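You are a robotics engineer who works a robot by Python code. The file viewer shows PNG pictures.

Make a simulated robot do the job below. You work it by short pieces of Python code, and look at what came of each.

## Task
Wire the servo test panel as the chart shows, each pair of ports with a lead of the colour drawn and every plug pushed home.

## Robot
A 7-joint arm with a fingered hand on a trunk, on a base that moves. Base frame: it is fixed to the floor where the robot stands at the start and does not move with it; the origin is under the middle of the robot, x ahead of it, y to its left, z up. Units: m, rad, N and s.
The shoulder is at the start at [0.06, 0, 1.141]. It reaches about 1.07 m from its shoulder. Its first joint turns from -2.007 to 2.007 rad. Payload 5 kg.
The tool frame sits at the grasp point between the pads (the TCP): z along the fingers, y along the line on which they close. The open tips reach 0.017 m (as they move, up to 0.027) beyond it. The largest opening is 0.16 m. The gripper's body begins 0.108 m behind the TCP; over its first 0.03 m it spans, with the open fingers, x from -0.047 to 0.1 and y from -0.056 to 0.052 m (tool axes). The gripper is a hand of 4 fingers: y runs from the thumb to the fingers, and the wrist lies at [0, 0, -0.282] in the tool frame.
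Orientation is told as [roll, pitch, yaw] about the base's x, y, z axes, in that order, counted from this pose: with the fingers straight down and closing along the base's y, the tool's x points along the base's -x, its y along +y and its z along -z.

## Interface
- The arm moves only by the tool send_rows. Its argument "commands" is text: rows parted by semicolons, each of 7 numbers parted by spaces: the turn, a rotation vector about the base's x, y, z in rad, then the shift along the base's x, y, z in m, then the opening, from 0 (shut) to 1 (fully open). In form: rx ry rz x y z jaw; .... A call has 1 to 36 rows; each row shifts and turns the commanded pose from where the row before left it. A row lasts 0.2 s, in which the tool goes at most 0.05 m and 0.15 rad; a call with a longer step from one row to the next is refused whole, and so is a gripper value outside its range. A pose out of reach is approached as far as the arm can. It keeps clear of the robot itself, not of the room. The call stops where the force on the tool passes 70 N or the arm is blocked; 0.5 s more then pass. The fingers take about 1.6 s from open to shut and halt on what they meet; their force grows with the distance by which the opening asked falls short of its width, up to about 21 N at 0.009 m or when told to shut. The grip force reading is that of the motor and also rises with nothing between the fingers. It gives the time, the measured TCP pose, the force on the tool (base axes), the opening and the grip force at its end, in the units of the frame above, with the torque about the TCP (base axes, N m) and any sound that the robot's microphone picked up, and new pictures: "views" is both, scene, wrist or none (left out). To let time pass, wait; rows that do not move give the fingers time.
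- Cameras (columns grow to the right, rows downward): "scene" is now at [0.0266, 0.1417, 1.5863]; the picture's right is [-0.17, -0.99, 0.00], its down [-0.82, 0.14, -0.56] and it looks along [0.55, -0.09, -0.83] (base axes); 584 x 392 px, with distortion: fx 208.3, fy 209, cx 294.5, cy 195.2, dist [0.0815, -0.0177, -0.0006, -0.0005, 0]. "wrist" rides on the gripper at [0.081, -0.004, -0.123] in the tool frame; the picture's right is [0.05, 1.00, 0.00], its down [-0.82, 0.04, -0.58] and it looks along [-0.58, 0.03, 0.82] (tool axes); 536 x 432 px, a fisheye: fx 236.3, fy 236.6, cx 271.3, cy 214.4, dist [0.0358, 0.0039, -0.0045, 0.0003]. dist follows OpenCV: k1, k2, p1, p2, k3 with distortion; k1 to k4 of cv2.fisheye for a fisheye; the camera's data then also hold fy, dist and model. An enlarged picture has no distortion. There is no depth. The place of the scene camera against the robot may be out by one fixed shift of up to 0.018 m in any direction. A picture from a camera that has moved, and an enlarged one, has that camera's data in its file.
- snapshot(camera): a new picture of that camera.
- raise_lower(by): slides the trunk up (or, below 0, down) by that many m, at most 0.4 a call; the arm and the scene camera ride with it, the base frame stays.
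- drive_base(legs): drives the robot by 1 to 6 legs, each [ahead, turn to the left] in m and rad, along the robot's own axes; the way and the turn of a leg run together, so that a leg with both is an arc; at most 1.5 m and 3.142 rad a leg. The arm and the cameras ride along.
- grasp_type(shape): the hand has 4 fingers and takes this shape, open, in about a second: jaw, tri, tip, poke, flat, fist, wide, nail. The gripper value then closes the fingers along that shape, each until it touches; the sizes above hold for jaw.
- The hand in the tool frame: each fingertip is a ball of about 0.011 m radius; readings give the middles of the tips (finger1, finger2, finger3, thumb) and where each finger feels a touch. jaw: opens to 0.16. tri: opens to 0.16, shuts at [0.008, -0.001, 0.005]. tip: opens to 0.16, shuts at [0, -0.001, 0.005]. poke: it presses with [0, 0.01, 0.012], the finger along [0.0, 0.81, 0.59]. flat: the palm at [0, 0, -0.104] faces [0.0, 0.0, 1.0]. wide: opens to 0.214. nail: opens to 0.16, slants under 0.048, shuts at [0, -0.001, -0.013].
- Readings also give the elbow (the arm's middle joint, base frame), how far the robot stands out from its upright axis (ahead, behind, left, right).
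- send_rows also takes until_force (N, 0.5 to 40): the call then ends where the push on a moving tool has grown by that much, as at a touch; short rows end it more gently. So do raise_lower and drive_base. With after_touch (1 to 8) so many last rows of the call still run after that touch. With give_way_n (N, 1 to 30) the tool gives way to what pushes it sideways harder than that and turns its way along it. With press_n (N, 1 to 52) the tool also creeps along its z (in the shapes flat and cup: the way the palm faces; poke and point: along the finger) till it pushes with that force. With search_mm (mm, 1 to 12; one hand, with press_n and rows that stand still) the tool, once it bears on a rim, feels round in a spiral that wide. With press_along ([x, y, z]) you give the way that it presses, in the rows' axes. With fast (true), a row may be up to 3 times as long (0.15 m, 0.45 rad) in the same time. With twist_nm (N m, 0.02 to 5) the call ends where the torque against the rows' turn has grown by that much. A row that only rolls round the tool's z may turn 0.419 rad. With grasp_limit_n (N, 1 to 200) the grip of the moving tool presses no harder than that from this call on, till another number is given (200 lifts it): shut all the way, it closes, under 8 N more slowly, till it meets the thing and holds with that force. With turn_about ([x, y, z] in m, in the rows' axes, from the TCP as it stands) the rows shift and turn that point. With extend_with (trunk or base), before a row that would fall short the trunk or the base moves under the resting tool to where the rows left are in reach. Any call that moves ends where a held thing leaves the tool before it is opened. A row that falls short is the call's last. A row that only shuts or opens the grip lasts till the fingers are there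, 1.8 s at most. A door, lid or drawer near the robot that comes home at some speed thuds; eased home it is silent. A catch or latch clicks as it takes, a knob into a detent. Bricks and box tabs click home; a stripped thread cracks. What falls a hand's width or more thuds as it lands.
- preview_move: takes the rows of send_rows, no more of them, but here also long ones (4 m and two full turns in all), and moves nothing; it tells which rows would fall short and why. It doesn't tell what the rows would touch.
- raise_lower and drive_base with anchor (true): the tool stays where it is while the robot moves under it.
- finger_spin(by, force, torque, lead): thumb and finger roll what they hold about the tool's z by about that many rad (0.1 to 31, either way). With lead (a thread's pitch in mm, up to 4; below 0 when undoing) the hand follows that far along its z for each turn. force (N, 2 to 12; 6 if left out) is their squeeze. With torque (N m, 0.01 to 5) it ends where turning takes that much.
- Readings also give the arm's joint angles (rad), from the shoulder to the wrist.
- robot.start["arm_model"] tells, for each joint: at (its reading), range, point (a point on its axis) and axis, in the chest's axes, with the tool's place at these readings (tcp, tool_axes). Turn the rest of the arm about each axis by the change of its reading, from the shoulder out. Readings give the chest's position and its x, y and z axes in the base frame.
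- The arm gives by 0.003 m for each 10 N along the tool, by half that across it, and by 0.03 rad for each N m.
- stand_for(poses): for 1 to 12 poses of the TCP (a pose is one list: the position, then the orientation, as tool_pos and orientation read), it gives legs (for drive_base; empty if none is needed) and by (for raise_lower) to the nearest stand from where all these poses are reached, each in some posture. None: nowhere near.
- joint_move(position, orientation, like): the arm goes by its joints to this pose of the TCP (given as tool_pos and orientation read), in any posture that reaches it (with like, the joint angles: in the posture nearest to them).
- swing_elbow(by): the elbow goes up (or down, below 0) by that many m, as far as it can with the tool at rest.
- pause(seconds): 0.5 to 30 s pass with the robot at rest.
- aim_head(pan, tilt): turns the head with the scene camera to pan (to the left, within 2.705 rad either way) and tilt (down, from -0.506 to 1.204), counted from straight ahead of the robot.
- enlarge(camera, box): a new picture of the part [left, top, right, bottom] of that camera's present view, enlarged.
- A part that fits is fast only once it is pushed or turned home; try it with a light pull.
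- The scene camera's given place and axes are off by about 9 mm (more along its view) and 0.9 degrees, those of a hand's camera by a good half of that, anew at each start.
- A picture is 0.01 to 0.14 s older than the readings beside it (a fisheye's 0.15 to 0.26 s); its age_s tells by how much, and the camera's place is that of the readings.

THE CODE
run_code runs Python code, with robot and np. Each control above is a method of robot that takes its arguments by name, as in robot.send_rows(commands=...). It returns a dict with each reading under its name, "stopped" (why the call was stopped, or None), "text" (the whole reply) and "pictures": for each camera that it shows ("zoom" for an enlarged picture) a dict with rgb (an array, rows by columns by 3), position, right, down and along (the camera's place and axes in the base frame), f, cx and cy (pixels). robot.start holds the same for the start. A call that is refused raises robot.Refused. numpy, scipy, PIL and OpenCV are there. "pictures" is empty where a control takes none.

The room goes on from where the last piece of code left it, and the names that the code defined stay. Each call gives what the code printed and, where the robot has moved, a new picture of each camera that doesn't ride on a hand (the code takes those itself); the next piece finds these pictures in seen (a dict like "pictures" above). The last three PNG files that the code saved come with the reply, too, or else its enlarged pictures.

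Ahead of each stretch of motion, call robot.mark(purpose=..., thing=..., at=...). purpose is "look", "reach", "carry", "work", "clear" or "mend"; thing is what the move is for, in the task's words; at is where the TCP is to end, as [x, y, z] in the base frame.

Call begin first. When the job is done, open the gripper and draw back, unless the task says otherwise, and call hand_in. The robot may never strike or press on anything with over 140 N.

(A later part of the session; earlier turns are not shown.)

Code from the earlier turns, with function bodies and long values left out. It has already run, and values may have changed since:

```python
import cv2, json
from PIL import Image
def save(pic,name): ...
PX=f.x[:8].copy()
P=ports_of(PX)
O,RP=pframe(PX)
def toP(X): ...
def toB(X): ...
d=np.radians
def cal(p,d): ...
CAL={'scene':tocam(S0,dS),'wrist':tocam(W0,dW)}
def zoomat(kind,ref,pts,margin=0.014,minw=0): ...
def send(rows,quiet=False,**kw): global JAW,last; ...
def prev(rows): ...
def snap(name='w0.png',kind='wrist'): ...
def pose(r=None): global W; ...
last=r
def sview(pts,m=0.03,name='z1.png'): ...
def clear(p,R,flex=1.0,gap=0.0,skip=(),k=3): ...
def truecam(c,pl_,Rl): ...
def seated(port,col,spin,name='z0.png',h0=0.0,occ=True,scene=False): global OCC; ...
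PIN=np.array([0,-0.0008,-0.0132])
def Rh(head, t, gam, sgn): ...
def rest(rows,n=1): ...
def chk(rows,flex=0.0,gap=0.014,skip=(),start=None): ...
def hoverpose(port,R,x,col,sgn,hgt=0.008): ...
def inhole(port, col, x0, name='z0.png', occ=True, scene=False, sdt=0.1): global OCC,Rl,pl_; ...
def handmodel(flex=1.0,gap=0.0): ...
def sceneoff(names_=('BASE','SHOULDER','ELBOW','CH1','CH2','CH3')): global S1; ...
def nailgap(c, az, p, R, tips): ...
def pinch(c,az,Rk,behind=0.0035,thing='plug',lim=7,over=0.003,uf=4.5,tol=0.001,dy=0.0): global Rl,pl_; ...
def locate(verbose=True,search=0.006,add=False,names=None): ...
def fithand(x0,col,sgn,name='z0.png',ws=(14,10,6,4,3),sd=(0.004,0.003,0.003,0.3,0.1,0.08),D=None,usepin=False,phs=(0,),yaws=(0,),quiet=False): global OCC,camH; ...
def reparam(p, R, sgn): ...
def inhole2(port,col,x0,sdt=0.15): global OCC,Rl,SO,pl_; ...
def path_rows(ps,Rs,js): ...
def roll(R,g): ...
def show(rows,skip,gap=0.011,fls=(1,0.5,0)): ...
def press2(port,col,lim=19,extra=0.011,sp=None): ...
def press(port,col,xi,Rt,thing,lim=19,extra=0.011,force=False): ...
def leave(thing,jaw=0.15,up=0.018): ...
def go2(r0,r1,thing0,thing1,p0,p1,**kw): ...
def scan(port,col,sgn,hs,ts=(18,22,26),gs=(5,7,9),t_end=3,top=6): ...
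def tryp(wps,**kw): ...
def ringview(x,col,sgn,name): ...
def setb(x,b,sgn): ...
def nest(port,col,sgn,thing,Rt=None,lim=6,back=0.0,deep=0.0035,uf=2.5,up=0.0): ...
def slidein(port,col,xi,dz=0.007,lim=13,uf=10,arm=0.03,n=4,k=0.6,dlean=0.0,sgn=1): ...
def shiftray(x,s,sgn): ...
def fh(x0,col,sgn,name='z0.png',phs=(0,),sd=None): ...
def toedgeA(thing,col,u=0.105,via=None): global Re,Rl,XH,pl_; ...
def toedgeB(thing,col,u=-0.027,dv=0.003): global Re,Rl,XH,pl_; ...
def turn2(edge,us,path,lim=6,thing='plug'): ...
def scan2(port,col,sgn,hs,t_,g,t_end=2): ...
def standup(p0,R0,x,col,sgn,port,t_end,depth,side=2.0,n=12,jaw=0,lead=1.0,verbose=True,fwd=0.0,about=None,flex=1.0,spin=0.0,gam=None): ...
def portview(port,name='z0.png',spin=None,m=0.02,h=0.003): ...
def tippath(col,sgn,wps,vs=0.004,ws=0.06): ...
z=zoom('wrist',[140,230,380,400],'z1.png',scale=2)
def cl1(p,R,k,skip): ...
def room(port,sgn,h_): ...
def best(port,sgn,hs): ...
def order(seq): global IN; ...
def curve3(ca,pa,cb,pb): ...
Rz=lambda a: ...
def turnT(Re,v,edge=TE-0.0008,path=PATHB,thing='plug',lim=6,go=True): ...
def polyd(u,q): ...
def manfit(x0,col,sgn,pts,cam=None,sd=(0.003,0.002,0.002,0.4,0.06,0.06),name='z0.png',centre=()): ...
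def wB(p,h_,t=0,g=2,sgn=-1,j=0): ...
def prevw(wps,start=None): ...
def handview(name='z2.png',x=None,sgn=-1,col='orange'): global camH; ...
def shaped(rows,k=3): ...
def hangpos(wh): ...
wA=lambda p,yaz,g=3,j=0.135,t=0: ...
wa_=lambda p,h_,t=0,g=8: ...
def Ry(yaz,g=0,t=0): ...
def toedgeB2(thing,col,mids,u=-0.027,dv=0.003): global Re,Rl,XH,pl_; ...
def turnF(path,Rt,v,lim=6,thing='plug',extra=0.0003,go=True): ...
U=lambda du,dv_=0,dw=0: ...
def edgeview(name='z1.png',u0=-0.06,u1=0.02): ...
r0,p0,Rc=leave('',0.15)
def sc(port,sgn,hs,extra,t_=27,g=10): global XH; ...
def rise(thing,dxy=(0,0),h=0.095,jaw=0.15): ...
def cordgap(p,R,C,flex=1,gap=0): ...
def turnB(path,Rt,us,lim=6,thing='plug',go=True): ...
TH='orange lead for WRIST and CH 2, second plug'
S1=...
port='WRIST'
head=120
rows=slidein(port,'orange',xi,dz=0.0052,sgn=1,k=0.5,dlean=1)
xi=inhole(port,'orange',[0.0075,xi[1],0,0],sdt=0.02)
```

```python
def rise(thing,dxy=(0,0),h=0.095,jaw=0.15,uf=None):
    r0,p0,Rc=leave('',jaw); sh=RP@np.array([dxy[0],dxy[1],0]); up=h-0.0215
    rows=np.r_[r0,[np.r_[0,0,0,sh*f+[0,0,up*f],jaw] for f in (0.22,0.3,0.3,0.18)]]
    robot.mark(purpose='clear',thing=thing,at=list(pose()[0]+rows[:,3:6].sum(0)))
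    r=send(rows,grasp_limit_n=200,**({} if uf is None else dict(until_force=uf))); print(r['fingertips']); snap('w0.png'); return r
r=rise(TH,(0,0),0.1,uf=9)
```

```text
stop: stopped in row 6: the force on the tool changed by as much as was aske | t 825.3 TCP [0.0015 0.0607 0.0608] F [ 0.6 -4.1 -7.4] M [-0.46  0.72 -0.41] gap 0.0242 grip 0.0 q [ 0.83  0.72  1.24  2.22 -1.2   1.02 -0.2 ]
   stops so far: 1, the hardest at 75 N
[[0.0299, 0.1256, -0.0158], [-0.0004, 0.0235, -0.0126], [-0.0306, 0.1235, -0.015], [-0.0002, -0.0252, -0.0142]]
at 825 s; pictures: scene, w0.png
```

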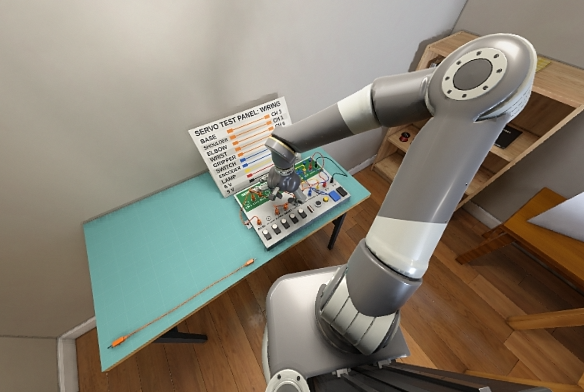

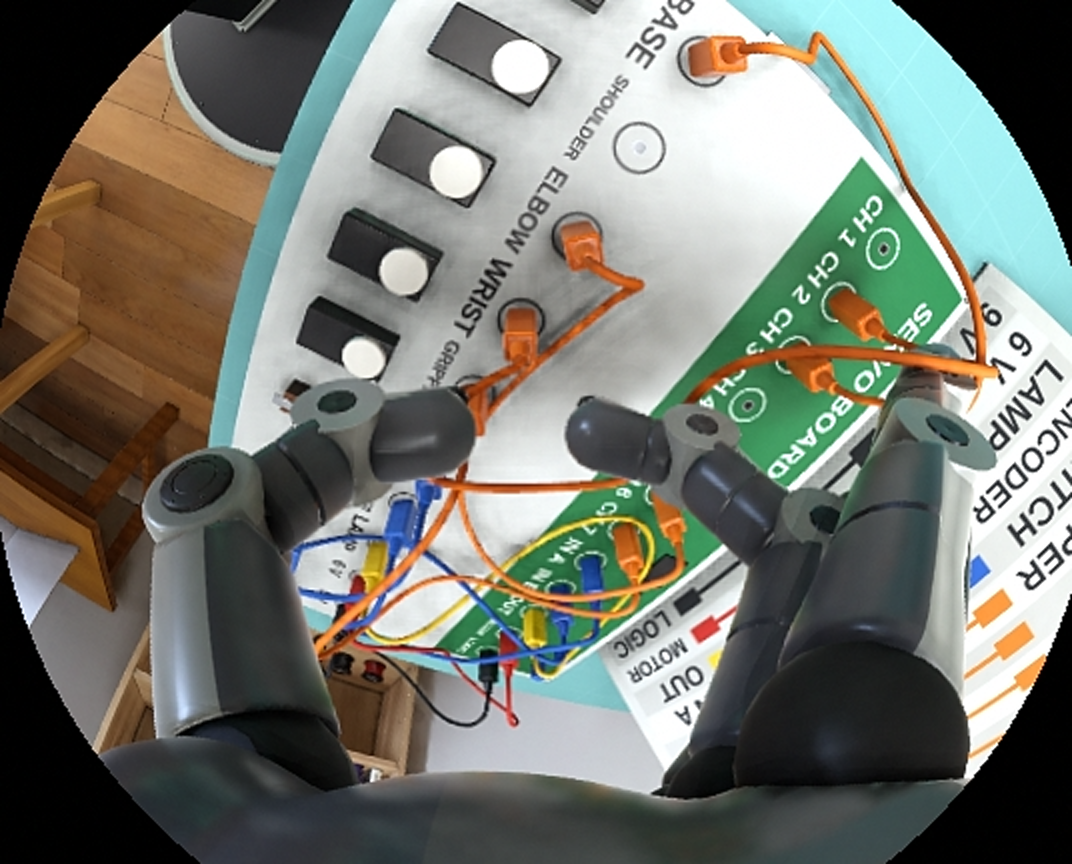

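```python
pc,Rc=pose(); F=np.array(last['contact_force'])-[-0.5,-0.3,-0.4]; M=np.array(last['contact_torque']) if 'contact_torque' in last else None
print(last.keys())
Ft=Rc.T@F; Mt=Rc.T@M; r0=np.cross(Ft,Mt)/(Ft@Ft); print('F tool',Ft.round(1),'line point',(r0*1000).round(1), 'res',Mt@Ft/np.linalg.norm(Ft))
for z in (-0.04,-0.03,-0.02,-0.01,0): print(z,((r0+Ft*(z-r0[2])/Ft[2])*1000).round(1))
from PIL import Image
z=robot.enlarge(camera='wrist',box=[400,120,530,250]); Image.fromarray(z['pictures']['zoom']['rgb']).resize((1000,1000),Image.LANCZOS).save('z0.png')
z=robot.enlarge(camera='scene',box=[235,165,305,235]); Image.fromarray(z['pictures']['zoom']['rgb']).resize((1000,1000),Image.LANCZOS).save('z1.png')
```

```text
dict_keys(['stopped', 'text', 'time_s', 'tool_pos', 'orientation', 'contact_force', 'moment', 'finger_gap', 'grasp_force', 'shape', 'fingertips', 'joint angles', 'elbow', "joints allow a turn about the tool's z of", 'trunk travel left (down, up)', 'robot x, y, heading', 'stands out', 'chest position', 'chest axes', 'head pan, tilt', 'stops so far', 'stopped in row 6', 'pictures'])
Traceback (most recent call last):
  File "code406", line 3, in <module>
    Ft=Rc.T@F; Mt=Rc.T@M; r0=np.cross(Ft,Mt)/(Ft@Ft); print('F tool',Ft.round(1),'line point',(r0*1000).round(1), 'res',Mt@Ft/np.linalg.norm(Ft))
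                  ~~~~^~
ValueError: matmul: Input operand 1 does not have enough dimensions (has 0, gufunc core with signature (n?,k),(k,m?)->(n?,m?) requires 1)
at 826 s; pictures: none, as the robot has not moved
```

```python
M=np.array(last['moment'])
Ft=Rc.T@F; Mt=Rc.T@M; r0=np.cross(Ft,Mt)/(Ft@Ft); print('F tool',Ft.round(1),'line point',(r0*1000).round(1), 'res',Mt@Ft/np.linalg.norm(Ft))
for z in (-0.04,-0.03,-0.02,-0.01,0): print(z,((r0+Ft*(z-r0[2])/Ft[2])*1000).round(1))
from PIL import Image
z=robot.enlarge(camera='wrist',box=[400,120,530,250]); Image.fromarray(z['pictures']['zoom']['rgb']).resize((1000,1000),Image.LANCZOS).save('z0.png')
z=robot.enlarge(camera='scene',box=[235,165,305,235]); Image.fromarray(z['pictures']['zoom']['rgb']).resize((1000,1000),Image.LANCZOS).save('z1.png')
print(last['text'])
```

```text
F tool [-4.1 -1.   7. ] line point [  0.3 114.6  16.8] res -0.06285690950706627
-0.04 [ 33.5 122.8 -40. ]
-0.03 [ 27.6 121.3 -30. ]
-0.02 [ 21.8 119.9 -20. ]
-0.01 [ 15.9 118.4 -10. ]
0 [ 10.1 117.    0. ]
time_s: 825.3
tool_pos: [0.6067, -0.1136, 0.9178]
orientation: [0.023, 0.004, -0.798]
contact_force: [1.7, -3.8, -7.4]
moment: [-0.63, 0.57, -0.41]
finger_gap: 0.0242
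grasp_force: 0.0
shape: nail
fingertips: [[0.0299, 0.1256, -0.0158], [-0.0004, 0.0235, -0.0126], [-0.0306, 0.1235, -0.015], [-0.0002, -0.0252, -0.0142]]
joint angles: [0.829, 0.719, 1.239, 2.22, -1.196, 1.019, -0.201]
elbow: [0.3634, -0.3392, 1.4266]
joints allow a turn about the tool's z of: [5.76, -2.793]
trunk travel left (down, up): [-0.753, 0.237]
robot x, y, heading: [0.1257, -0.1274, -0.16]
stands out: [0.584, 0.302, 0.345, 0.345]
chest position: [0.1282, -0.1277, 1.1438]
chest axes: [[0.9868, -0.162, -0.0004], [0.162, 0.9868, 0.0003], [0.0003, -0.0004, 1.0]]
head pan, tilt: [-0.171, 0.983]
stops so far: 1, the hardest at 75 N
stopped in row 6: the force on the tool changed by as much as was asked; the commanded pose now lies on the row's line, as far along as the tool got
at 826 s; pictures: z0.png, z1.png
```

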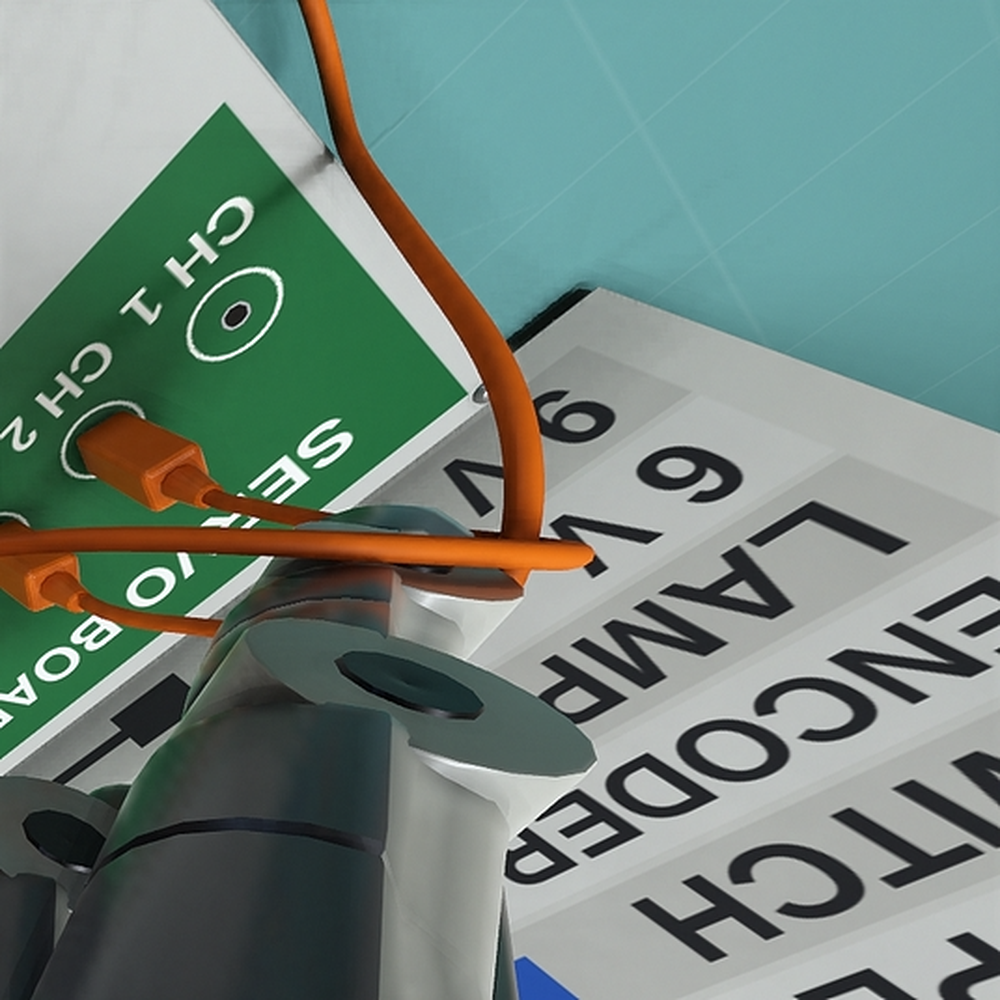

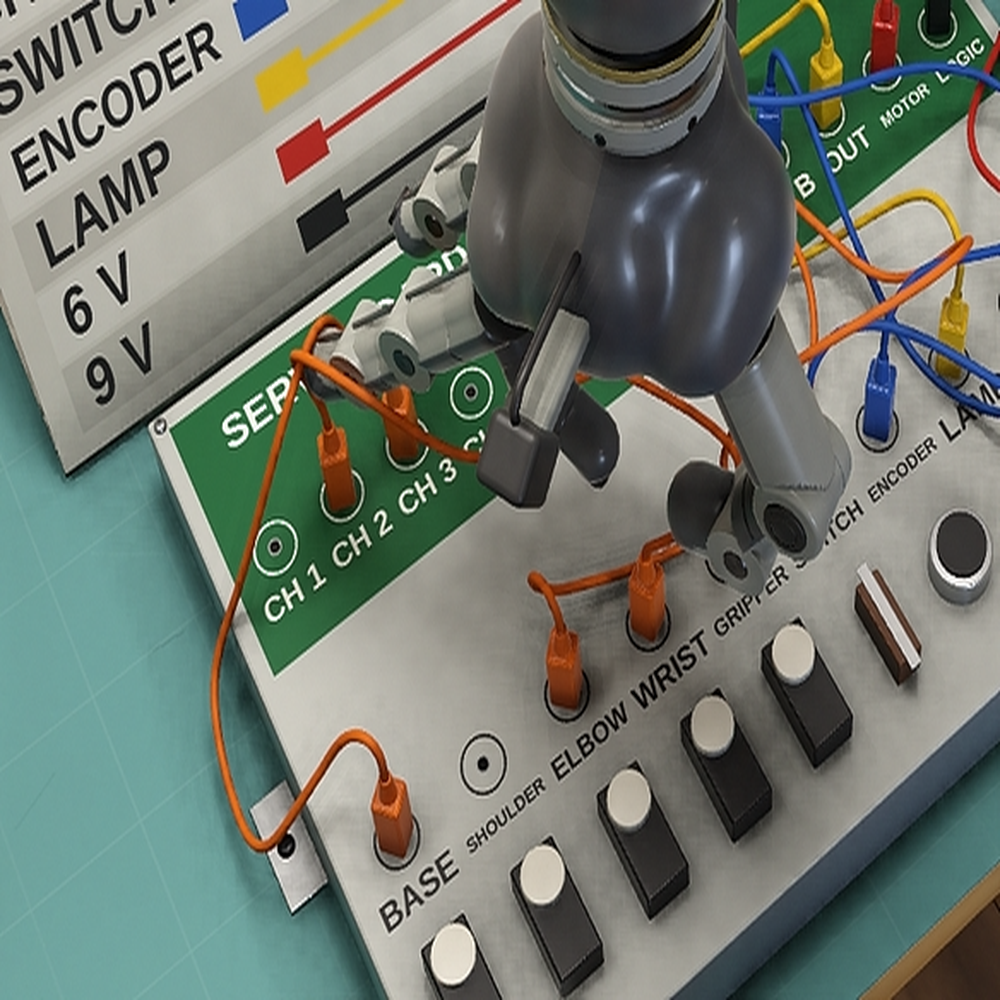

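```python
pl_,Rl=locate()
SO=sceneoff(('SHOULDER','CH1','CH4'))
cs_=sview([toB([0.13,0.2,0.0]),toB([0,0.0,0.06]),toB([0.1,0.13,0.1]),toB([0,0.2,0])],0.015,'z1.png')
z=robot.enlarge(camera='wrist',box=[180,100,510,300]); save(cv2.resize(z['pictures']['zoom']['rgb'],None,fx=2,fy=2,interpolation=cv2.INTER_CUBIC),'z0.png'); cw_=truecam(cal(z['pictures']['zoom'],CAL['wrist']),pl_,Rl)
print(z['pictures']['zoom']['rgb'].shape)
```

```text
rings 13 shift [-1.7 -0.9 -0.9] rot [ 0.5 -1.3 -0.6] rms 0.42
scene off [-0.7  0.2  0. ] 3
(536, 536, 3)
at 826 s; pictures: z1.png, z0.png
```

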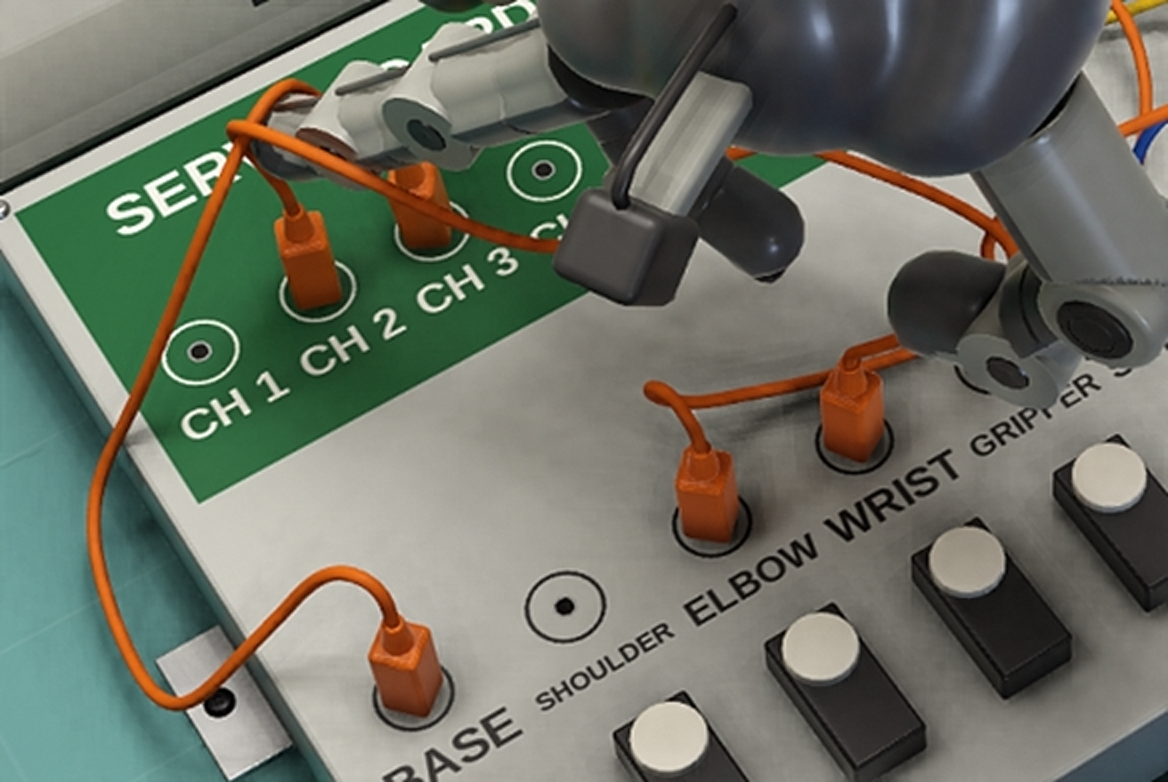

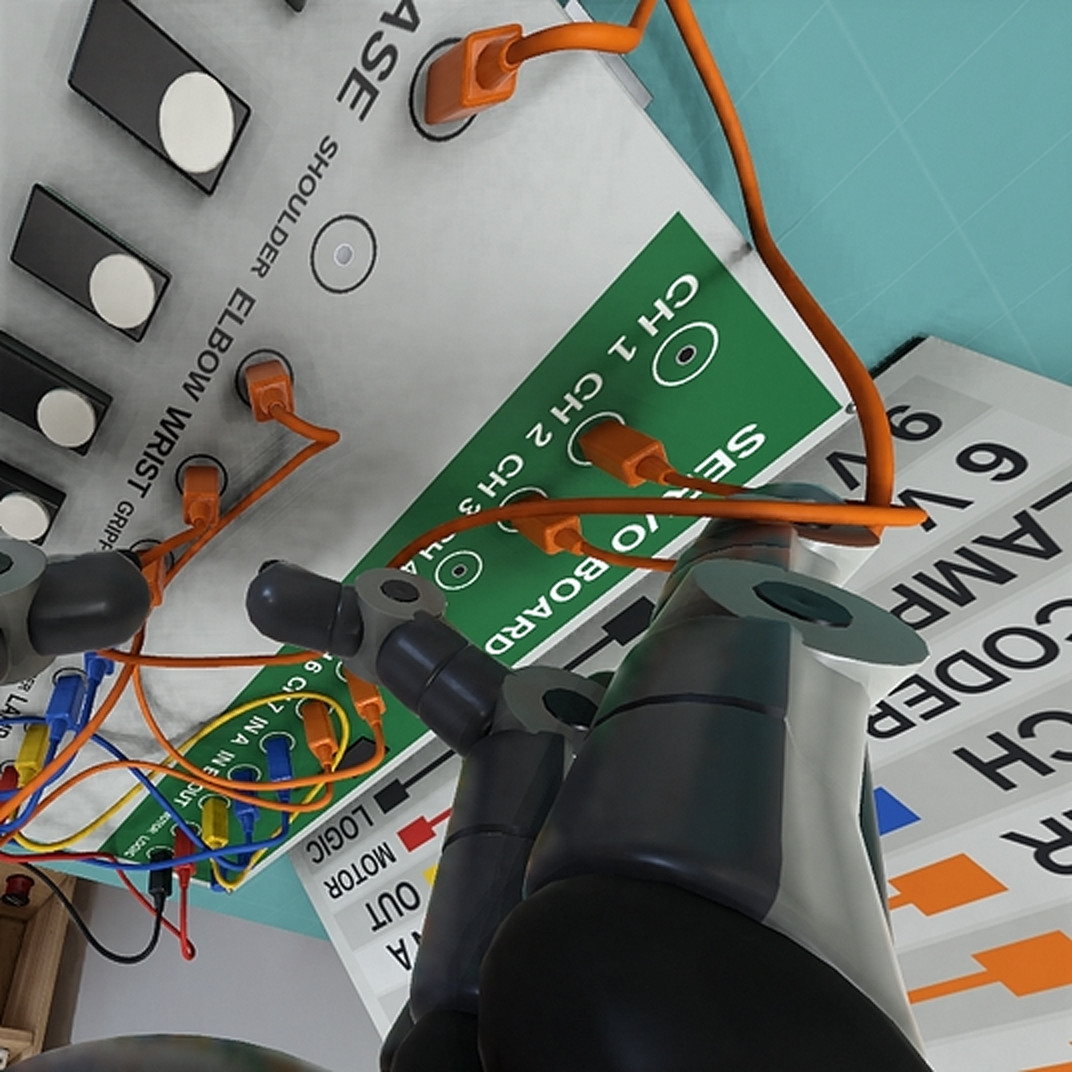

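```python
nm,X,rr=handmodel(0,0.024)
for n_,x_,r_ in zip(nm,X,rr):
    if n_=='outer+1': print((x_*1000).round(0),round(r_*1000,1))
print('CH3 cord'); C3=curve3(cs_,[(255,115),(243,150),(200,250),(150,370),(100,490)],cw_,[(878,540),(880,480),(870,400),(830,330),(765,255),(735,140),(680,5)])
print('CH2 cord'); C2=curve3(cs_,[(235,128),(290,142),(370,185),(450,225),(540,243)],cw_,[(922,516),(800,512),(650,506),(540,508),(470,520),(400,563)])
print('WRIST cord'); CW=curve3(cs_,[(850,355),(890,343)],cw_,[(203,520),(200,528),(175,543),(140,562)])
CW2=curve3(cs_,[(990,225),(900,180),(830,156)],cw_,[(105,656),(180,661),(260,661),(335,657)])
for nm_,C in (('C3',C3),('C2',C2),('CW',CW),('CW2',CW2)): print(nm_,(((np.array([toB(c_) for c_ in C])-pl_)@Rl)*1000).round(0).tolist())
```

```text
[ 30. 124. -15.] 11.0
[ 30. 120. -21.] 11.0
[ 30. 116. -26.] 11.0
[ 30. 112. -32.] 11.0
[ 30. 108. -38.] 11.0
[ 30. 108. -38.] 11.0
[ 30. 101. -46.] 11.2
[ 30.  94. -54.] 11.5
[ 30.  88. -62.] 11.8
[ 30.  81. -70.] 12.0
[ 30.  81. -70.] 12.0
[ 30.  69. -80.] 12.0
[ 30.  58. -90.] 12.0
[  30.   46. -101.] 12.0
[  30.   34. -111.] 12.0
[ 23. 139. -12.] 0.5
[ 37. 139. -12.] 0.5
CH3 cord
(255, 115) [100. 156.  94.] 0.0
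(243, 150) [ 96. 162.  89.] 0.0
(200, 250) [ 93. 179.  67.] 0.1
(150, 370) [ 97. 199.  27.] 0.1
(100, 490) [ 98. 220. -10.] 0.2
CH2 cord
(235, 128) [109. 159.  81.] 0.0
(290, 142) [ 81. 155. 105.] 0.0
(370, 185) [ 76. 141.  83.] 0.0
(450, 225) [ 78. 124.  49.] 0.0
(540, 243) [ 53. 112.  63.] 0.0
WRIST cord
(850, 355) [ 1. 60. 36.] 0.0
(890, 343) [-7. 54. 45.] 0.0
(990, 225) [-1. 21. 61.] 0.0
(900, 180) [24. 30. 56.] 0.0
(830, 156) [39. 41. 58.] 0.0
C3 [[35.0, 134.0, -30.0], [42.0, 133.0, -26.0], [59.0, 138.0, -3.0], [73.0, 150.0, 37.0], [92.0, 160.0, 74.0]]
C2 [[33.0, 143.0, -17.0], [43.0, 117.0, -41.0], [34.0, 105.0, -20.0], [17.0, 98.0, 13.0], [19.0, 70.0, -1.0]]
CW [[-1.0, -1.0, 24.0], [-3.0, -10.0, 15.0]]
CW2 [[-34.0, -21.0, -1.0], [-39.0, 6.0, 4.0], [-37.0, 23.0, 3.0]]
at 826 s; pictures: none, as the robot has not moved
```

```python
pc,Rc=pose(); yh=Rc[:,1]*[1,1,0]; yh/=np.linalg.norm(yh); xh=Rc[:,0]
r1=np.array([np.r_[xh*d(4.5),-yh*0.003,0.15],np.r_[xh*d(4.5),-yh*0.006,0.15]])
r2=np.array([np.r_[xh*d(1),-yh*0.012+[0,0,0.002],0.15]]*3)
chk(np.r_[r1,r2],0,0.024); prev(np.r_[r1,r2])
robot.mark(purpose='mend',thing='orange lead for BASE and CH 3, caught on a finger',at=list(pc+np.r_[r1,r2][:,3:6].sum(0)))
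send(r1)
if np.linalg.norm(last['contact_force'])<5: send(r2,until_force=5)
snap('w0.png')
SO=sceneoff(('SHOULDER','CH1','CH4'))
cs_=sview([toB([0.13,0.2,0.0]),toB([0,0.0,0.06]),toB([0.1,0.13,0.1]),toB([0,0.2,0])],0.015,'z1.png')
```

```text
n 5 clear [('outer+1/CH2', 20.3), ('outer-1/CH3', 23.5), ('nail/WRIST', 26.2)] end finger/WRIST 30.0
every row is in reach
fingertips at the last pose, as now bent (base frame): [[0.644, -0.03, 0.925], [0.592, -0.126, 0.935], [0.684, -0.075, 0.923], [0.559, -0.16, 0.945]]
stop:  | t 826.6 TCP [-0.0056  0.0586  0.0632] F [ 0.3 -1.1 -0.3] M [-0.04  0.   -0.03] gap 0.0242 grip 0.0 q [ 0.72  0.71  1.18  2.15 -1.19  1.17 -0.27]
   stops so far: 1, the hardest at 75 N
stop:  | t 828.5 TCP [-0.0378  0.0404  0.069 ] F [-1.3 -0.8  0. ] M [ 0.02 -0.01 -0.05] gap 0.0242 grip 0.1 q [ 0.78  0.66  1.19  2.2  -1.17  1.19 -0.33]
   stops so far: 1, the hardest at 75 N
scene off [-0.8  0.2  0. ] 2
at 829 s; pictures: scene, w0.png, z1.png
```

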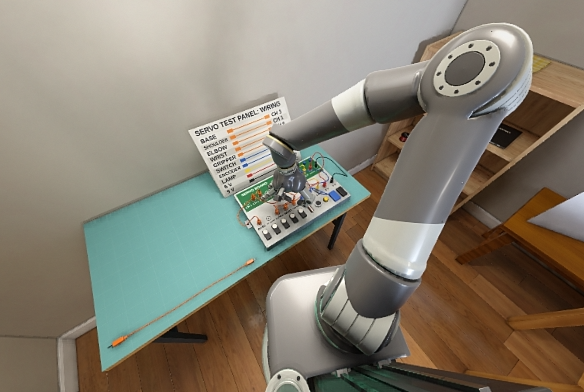

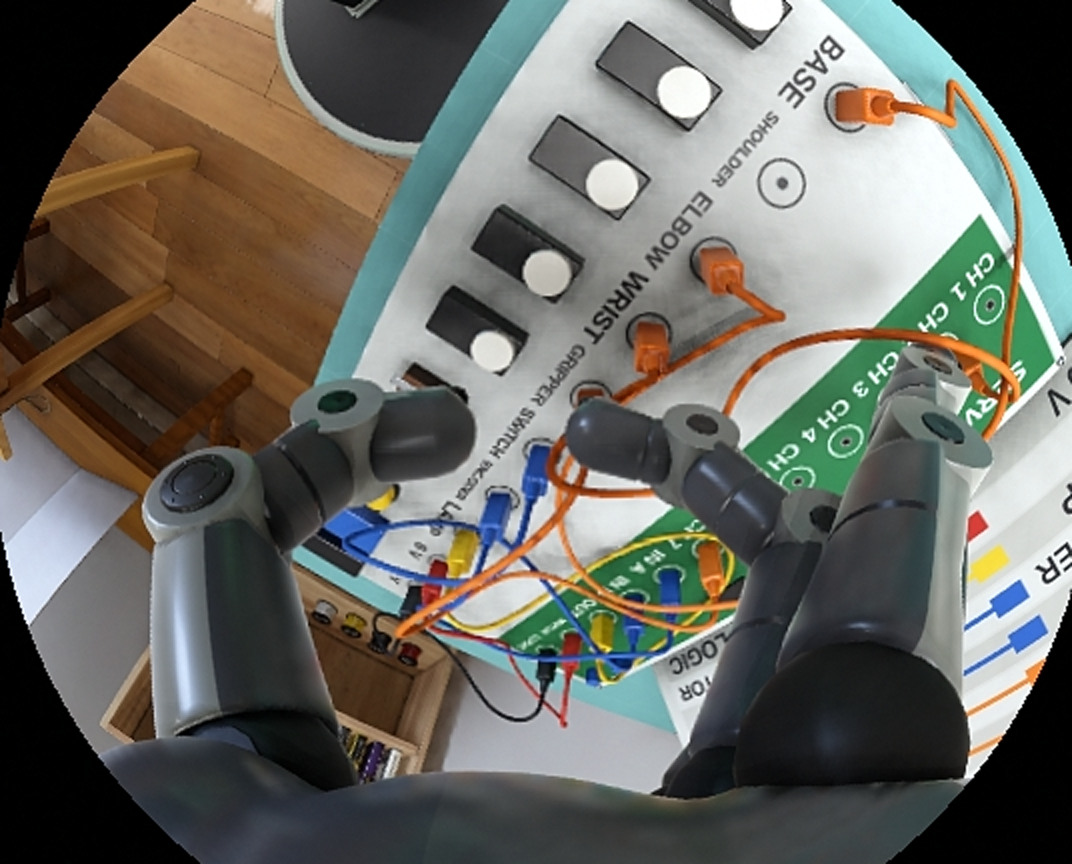

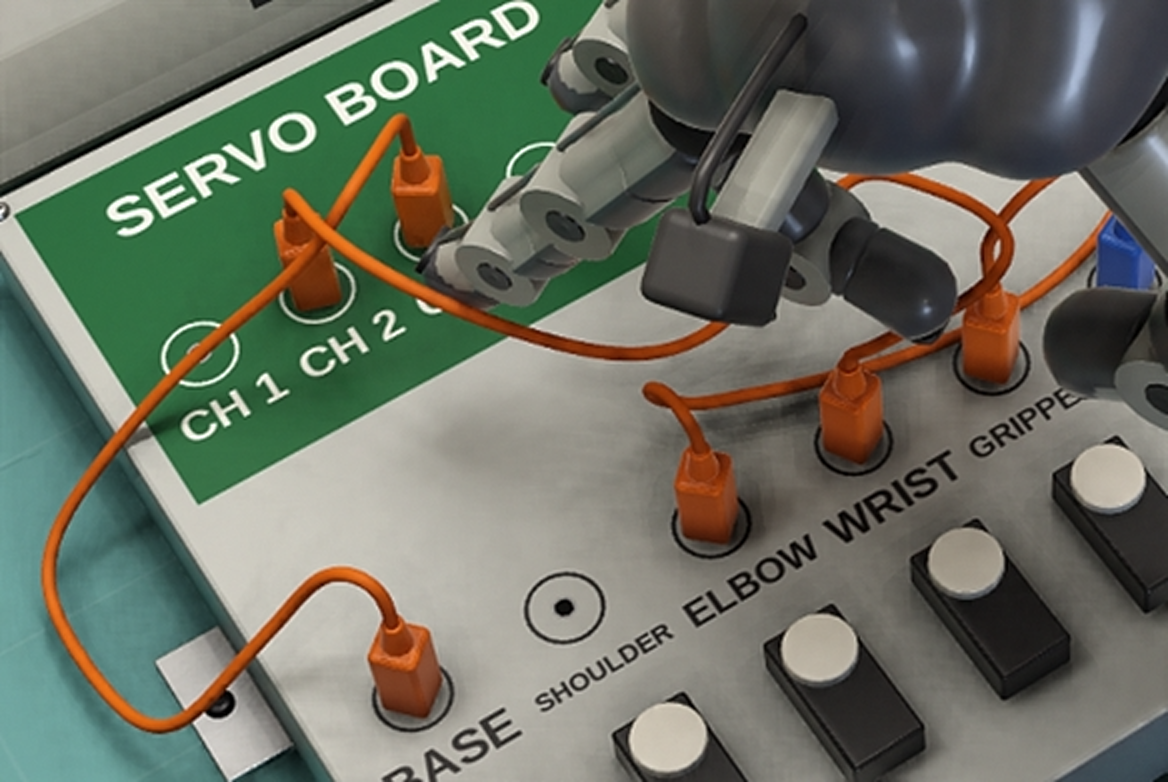

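```python
pc,Rc=pose(); xh=Rc[:,0]*[1,1,0]; xh/=np.linalg.norm(xh); yh=Rc[:,1]*[1,1,0]; yh/=np.linalg.norm(yh)
rows=np.array([np.r_[0,0,0,-xh*0.004-yh*0.004+[0,0,0.008],0.15],np.r_[0,0,0,-xh*0.003-yh*0.005+[0,0,0.016],0.15],np.r_[0,0,0,-yh*0.003+[0,0,0.022],0.15]])
prev(rows)
robot.mark(purpose='clear',thing=TH,at=list(pc+rows[:,3:6].sum(0)))
send(rows,until_force=5)
snap('w0.png')
SO=sceneoff(('SHOULDER','CH1','CH4'))
cs_=sview([toB([0.13,0.2,0.0]),toB([0,0.0,0.06]),toB([0.1,0.13,0.1]),toB([0,0.2,0])],0.015,'z1.png')
```

```text
every row is in reach
fingertips at the last pose, as now bent (base frame): [[0.637, -0.048, 0.967], [0.589, -0.139, 0.981], [0.68, -0.089, 0.969], [0.556, -0.173, 0.991]]
stop:  | t 830.9 TCP [-0.0438  0.03    0.1149] F [-0.6 -0.3  0.7] M [ 0.01  0.06 -0.02] gap 0.0242 grip 0.0 q [ 0.92  0.58  1.31  2.19 -1.09  1.27 -0.47]
   stops so far: 1, the hardest at 75 N
scene off [-0.7  0.2  0. ] 2
at 831 s; pictures: scene, w0.png, z1.png
```

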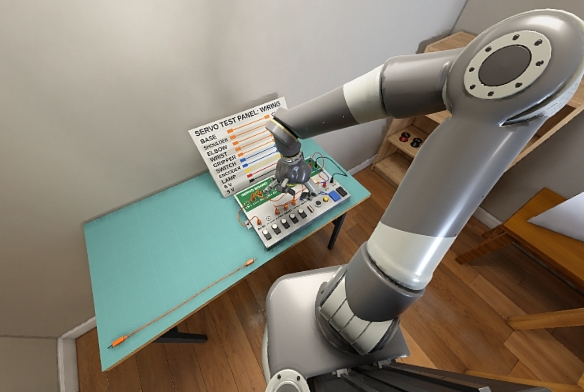

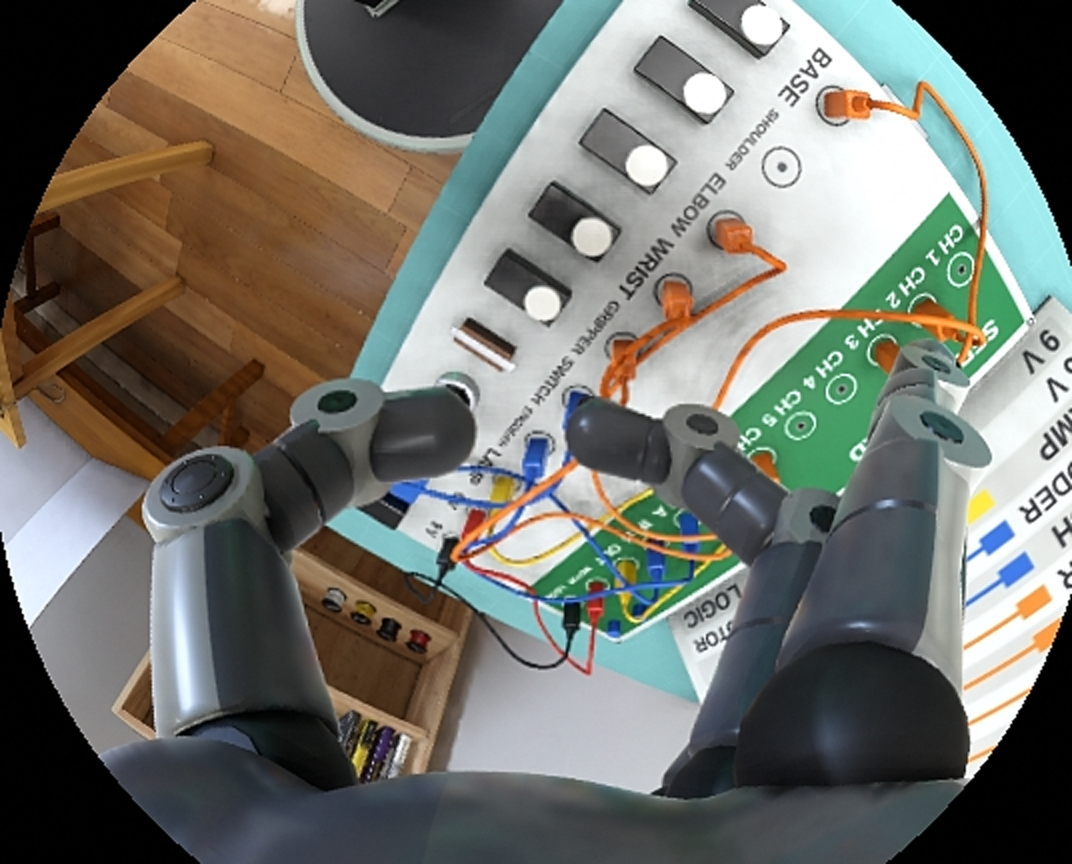

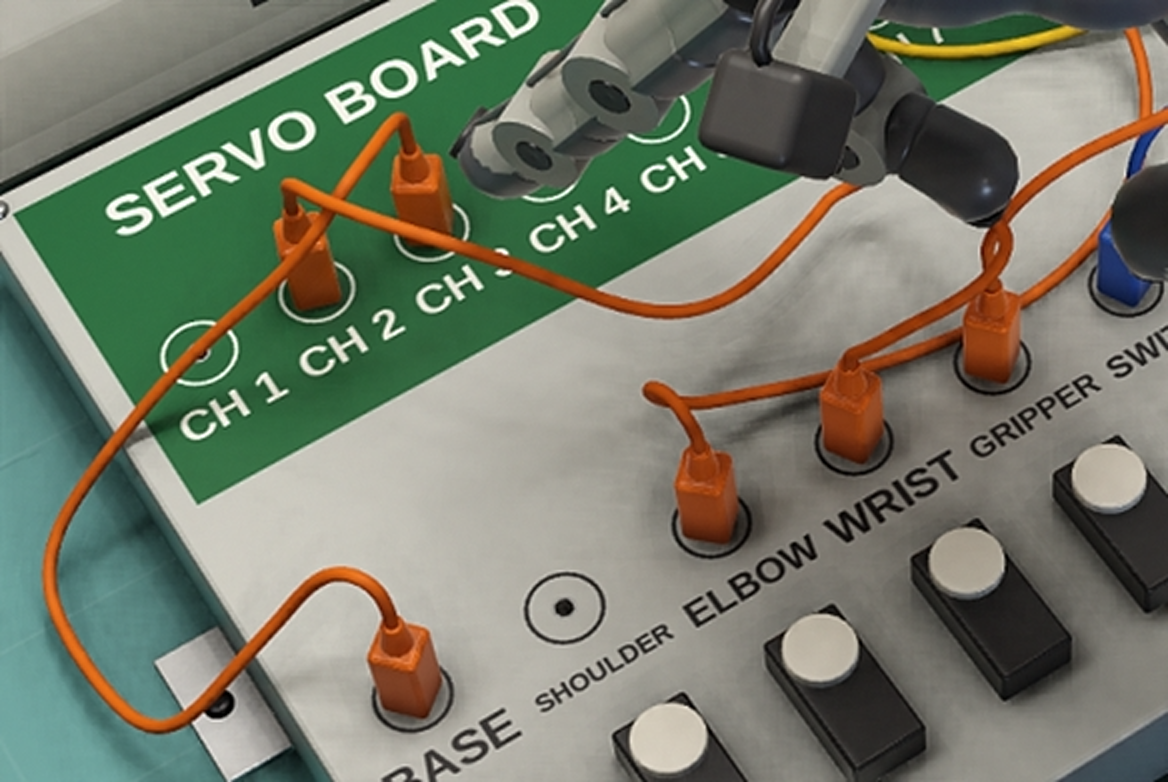

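```python
for p_,sp in (('CH3',60),('CH2',55),('BASE',130),('ELBOW',125),('WRIST',120)):
    try: x=seated(p_,'orange',PX[3]+d(SP.get(p_,sp) if 'SP' in globals() and isinstance(SP,dict) else sp),scene=True,name='z2.png')
    except Exception as e: print(p_,e)
cs_=sview([toB([0.14,0.25,0.0]),toB([0,0.04,0.06]),toB([0.12,0.1,0.06]),toB([0,0.27,-0.02])],0.01,'z1.png')
pl_,Rl=locate()
z=robot.enlarge(camera='wrist',box=[310,20,510,220]); save(cv2.resize(z['pictures']['zoom']['rgb'],None,fx=2,fy=2,interpolation=cv2.INTER_CUBIC),'z0.png'); cw_=truecam(cal(z['pictures']['zoom'],CAL['wrist']),pl_,Rl)
z=zoomat('scene',S1,[P['CH3'],P['CH2'],P['CH2']+[0,0,0.04]],0.015); save(cv2.resize(z['rgb'],None,fx=2,fy=2,interpolation=cv2.INTER_CUBIC),'z2.png')
```

```text
CH3 gap under the plug -0.73 mm n 47 spin 60
CH2 gap under the plug -0.97 mm n 48 spin 71
BASE gap under the plug -0.98 mm n 53 spin 133
ELBOW gap under the plug -0.89 mm n 54 spin 135
WRIST gap under the plug -1.28 mm n 45 spin 118
rings 14 shift [-1.1 -0.5 -1.2] rot [-0.9 -1.3 -1.6] rms 0.39
at 831 s; pictures: z1.png, z0.png, z2.png
```

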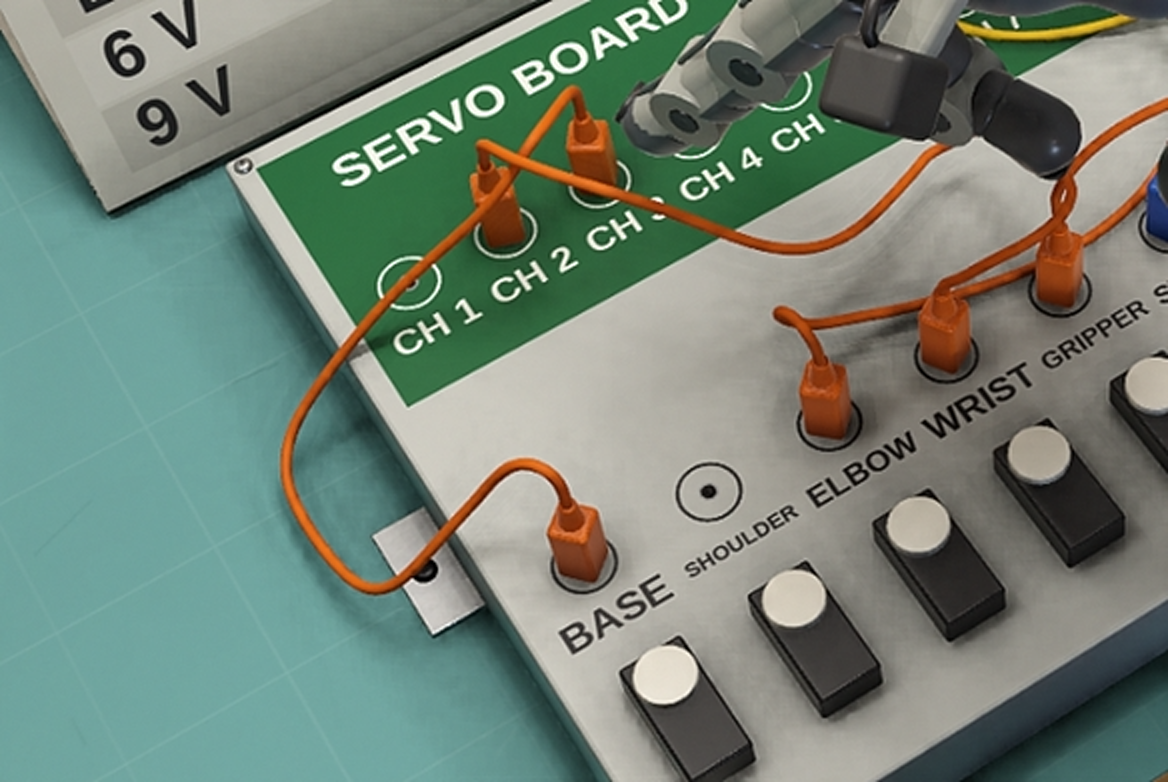

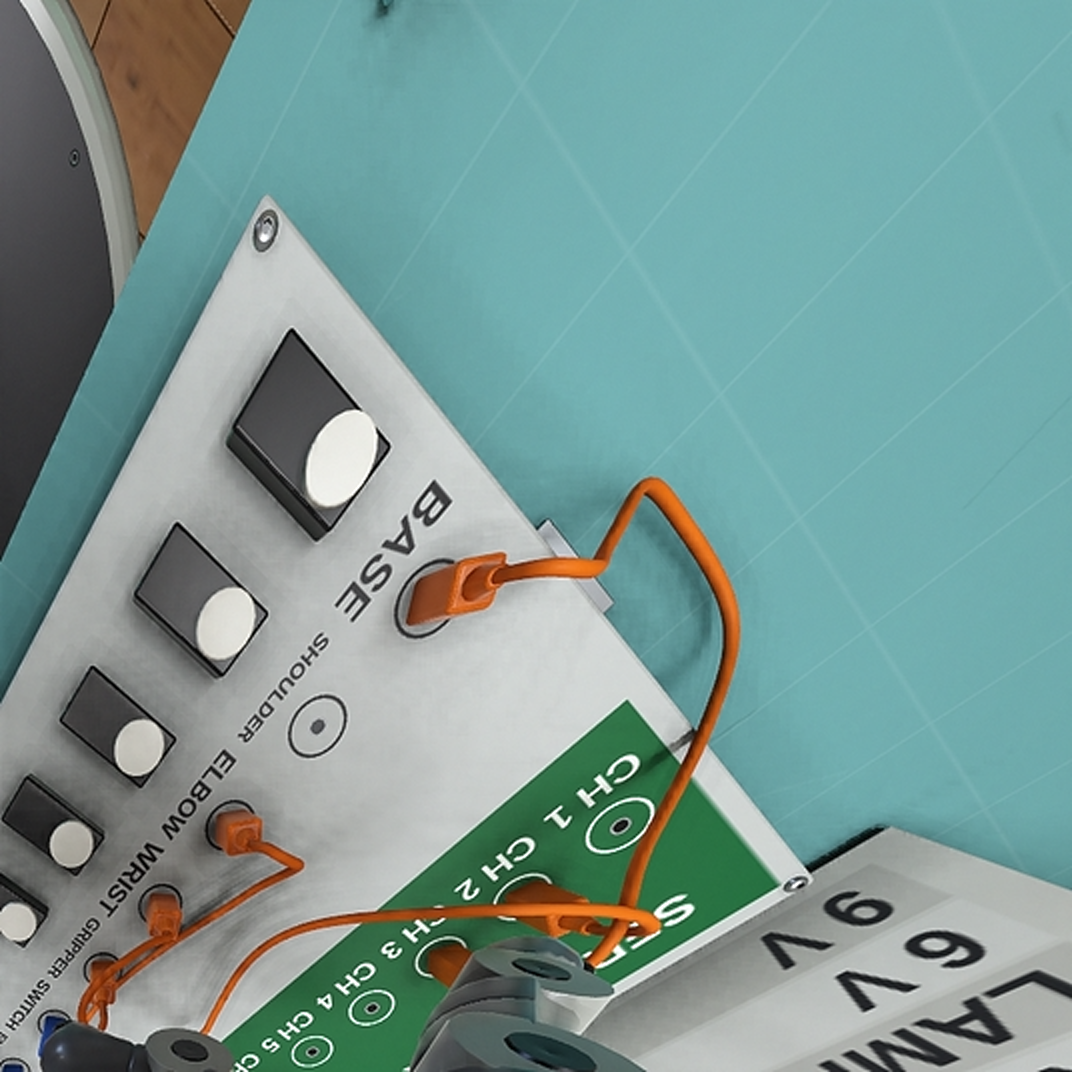

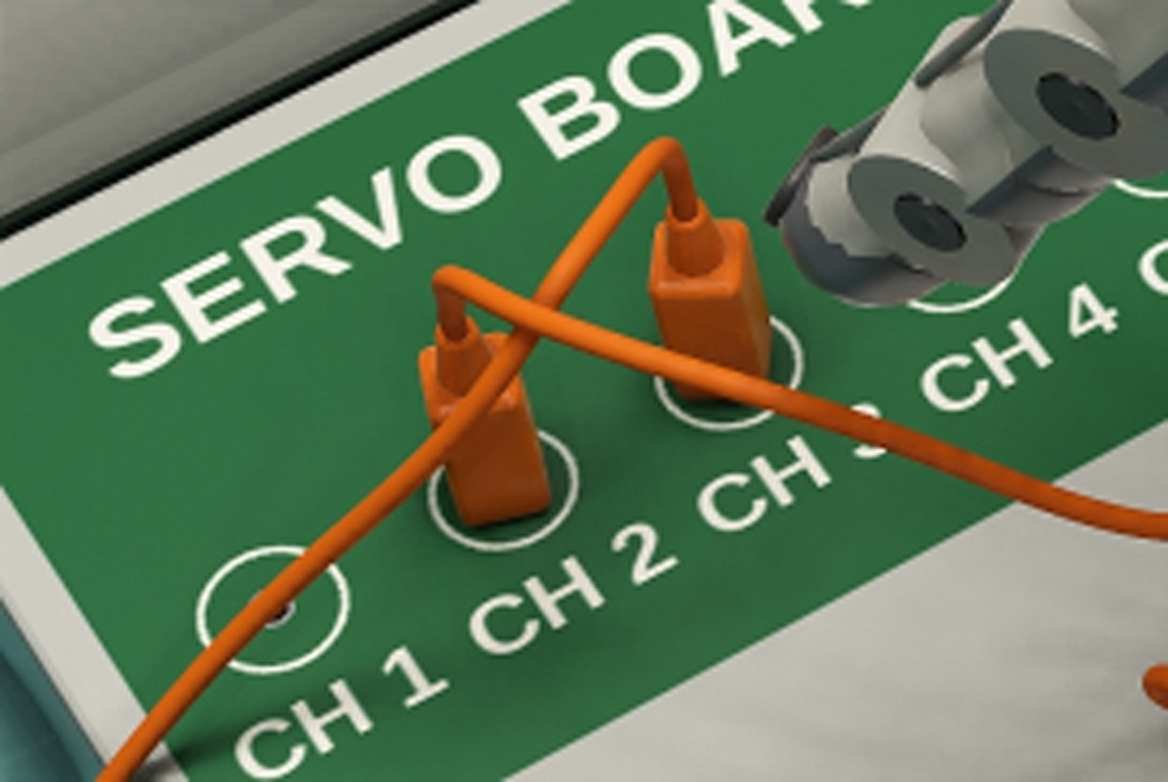

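```python
print('CH3 cord'); wpts=[(592,968),(615,940),(628,905),(640,860),(668,800),(700,745),(722,685),(733,635),(720,580),(685,520),(655,485)]
C3=curve3(cs_,[(570,92),(545,122),(512,178),(470,225),(410,283),(352,340),(305,405),(286,465),(300,520),(340,572)],cw_,wpts)
print('BASE strand'); CB=curve3(cs_,[(380,590),(420,560),(470,502),(515,465),(550,475),(566,500)],cw_,[(645,485),(625,515),(605,560),(590,570),(540,568),(500,575)])
print('CH2 cord'); C2=curve3(cs_,[(485,145),(530,167),(620,195),(700,225),(800,248),(870,218),(930,155)],cw_,[(658,925),(630,912),(520,910),(400,914),(300,925),(250,960),(208,1030)])
Pp=lambda n:(toP(P[n])*1000).round(1)
print(Pp('CH1'),Pp('SHOULDER'))
```

```text
CH3 cord
(570, 92) [ 79. 131.  90.] 3.4
(545, 122) [ 88. 136.  76.] 0.0
(512, 178) [ 81. 152.  70.] 0.0
(470, 225) [ 86. 166.  52.] 0.1
(410, 283) [ 93. 186.  28.] 0.1
(352, 340) [100. 207.   7.] 0.1
(305, 405) [ 99. 227. -12.] 0.1
(286, 465) [ 91. 240. -23.] 0.1
(300, 520) [ 73. 244. -25.] 0.2
(340, 572) [ 48. 242. -20.] 0.0
BASE strand
(380, 590) [ 38. 235. -23.] 0.0
(420, 560) [ 39. 221. -21.] 0.1
(470, 502) [ 24. 204.  19.] 0.0
(515, 465) [  6. 193.  57.] 0.0
(550, 475) [  3. 186.  47.] 0.0
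(566, 500) [  0. 184.  36.] 0.0
CH2 cord
(485, 145) [ 97. 152.  67.] 0.0
(530, 167) [ 80. 146.  72.] 0.0
(620, 195) [ 58. 130.  70.] 0.1
(700, 225) [ 45. 113.  57.] 0.1
(800, 248) [39. 86. 29.] 0.0
(870, 218) [ 78.  42. -40.] 0.0
(930, 155) [ 75.  20. -18.] 0.9
[113.9 182.4  -0. ] [  0.  143.5  -0. ]
at 831 s; pictures: none, as the robot has not moved
```

```python
XA=np.array([0.0045,0,0.0055,d(45.5),0,d(2)]); XB=np.array([0.0045,0,0.005,d(47),0,0])
def scan3(port,sgn,hs,t_,g,x,cords=(),thr=-1.0,t_end=2):
    for h_ in hs:
        R=Rh(h_,t_,g,sgn); pe=hoverpose(port,R,x,'orange',sgn,0.0)
        r_,x1=standup(pe,R,x,'orange',sgn,port,t_end,0.0015,side=0.5,n=2,verbose=False); p,R2=standup.end; p=p-[0,0,0.005]
        R3=Rh(h_,0,3,sgn); p3=P[port]+[0,0,0.032]-R3@PIN
        c=[clear(pe,R,skip=(port,),k=1)[0],clear(p,R2,skip=(port,),k=1)[0],clear(p,R2,0,0.011,skip=(port,),k=1)[0],clear(p,R2,0.5,0.011,skip=(port,),k=1)[0],clear(p3,R3,skip=(port,),k=1)[0]]
        w=min(c,key=lambda t:t[1])
        if w[1]<thr: continue
        cg={}
        for nm_,C in cords:
            for (p_,R_,fl,gp) in ((pe,R,1,0),(p,R2,1,0),(p,R2,0,0.02),(p3,R3,0,0.02)):
                for k,v in cordgap(p_,R_,C,fl,gp).items(): cg[nm_+':'+k]=min(cg.get(nm_+':'+k,99),v)
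        print(port,'sgn',sgn,'head',h_,'yaz',(h_-90*sgn)%360,w[0],float(w[1]),{k:v for k,v in cg.items() if v<6})
C3f=np.array([(114.4,117,35),(112,120,50),(100,128,64),(88,140,68),(84,152,64),(86,166,52),(93,186,28),(100,207,7),(99,227,-12),(91,240,-23),(73,244,-25),(48,242,-22),(38,235,-20),(34,221,-5),(24,204,19),(10,195,48),(3,187,50),(0,185,36)])/1000
C2f=np.array([(114.4,150,35),(110,151,55),(97,152,67),(80,146,72),(58,130,70),(45,113,57),(39,86,35),(45,55,30)])/1000
CORDS=(('c3',C3f),('c2',C2f))
import time; t0=time.time()
for sg,x_,t_ in ((1,XA,27),(-1,XB,26)):
    scan3('SHOULDER',sg,range(0,360,10),t_,10,x_,CORDS,thr=-2)
print(time.time()-t0)
```

```text
SHOULDER sgn 1 head 120 yaz 30 outer-1/panel -0.8 {'c3:outer-1': -9, 'c3:outer+1': 5, 'c2:outer-1': 0}
SHOULDER sgn 1 head 130 yaz 40 outer-1/panel -0.8 {'c3:outer-1': -8}
SHOULDER sgn 1 head 140 yaz 50 outer-1/panel -0.8 {'c3:finger': 3, 'c3:outer-1': 0}
6.388957262039185
at 831 s; pictures: none, as the robot has not moved
```

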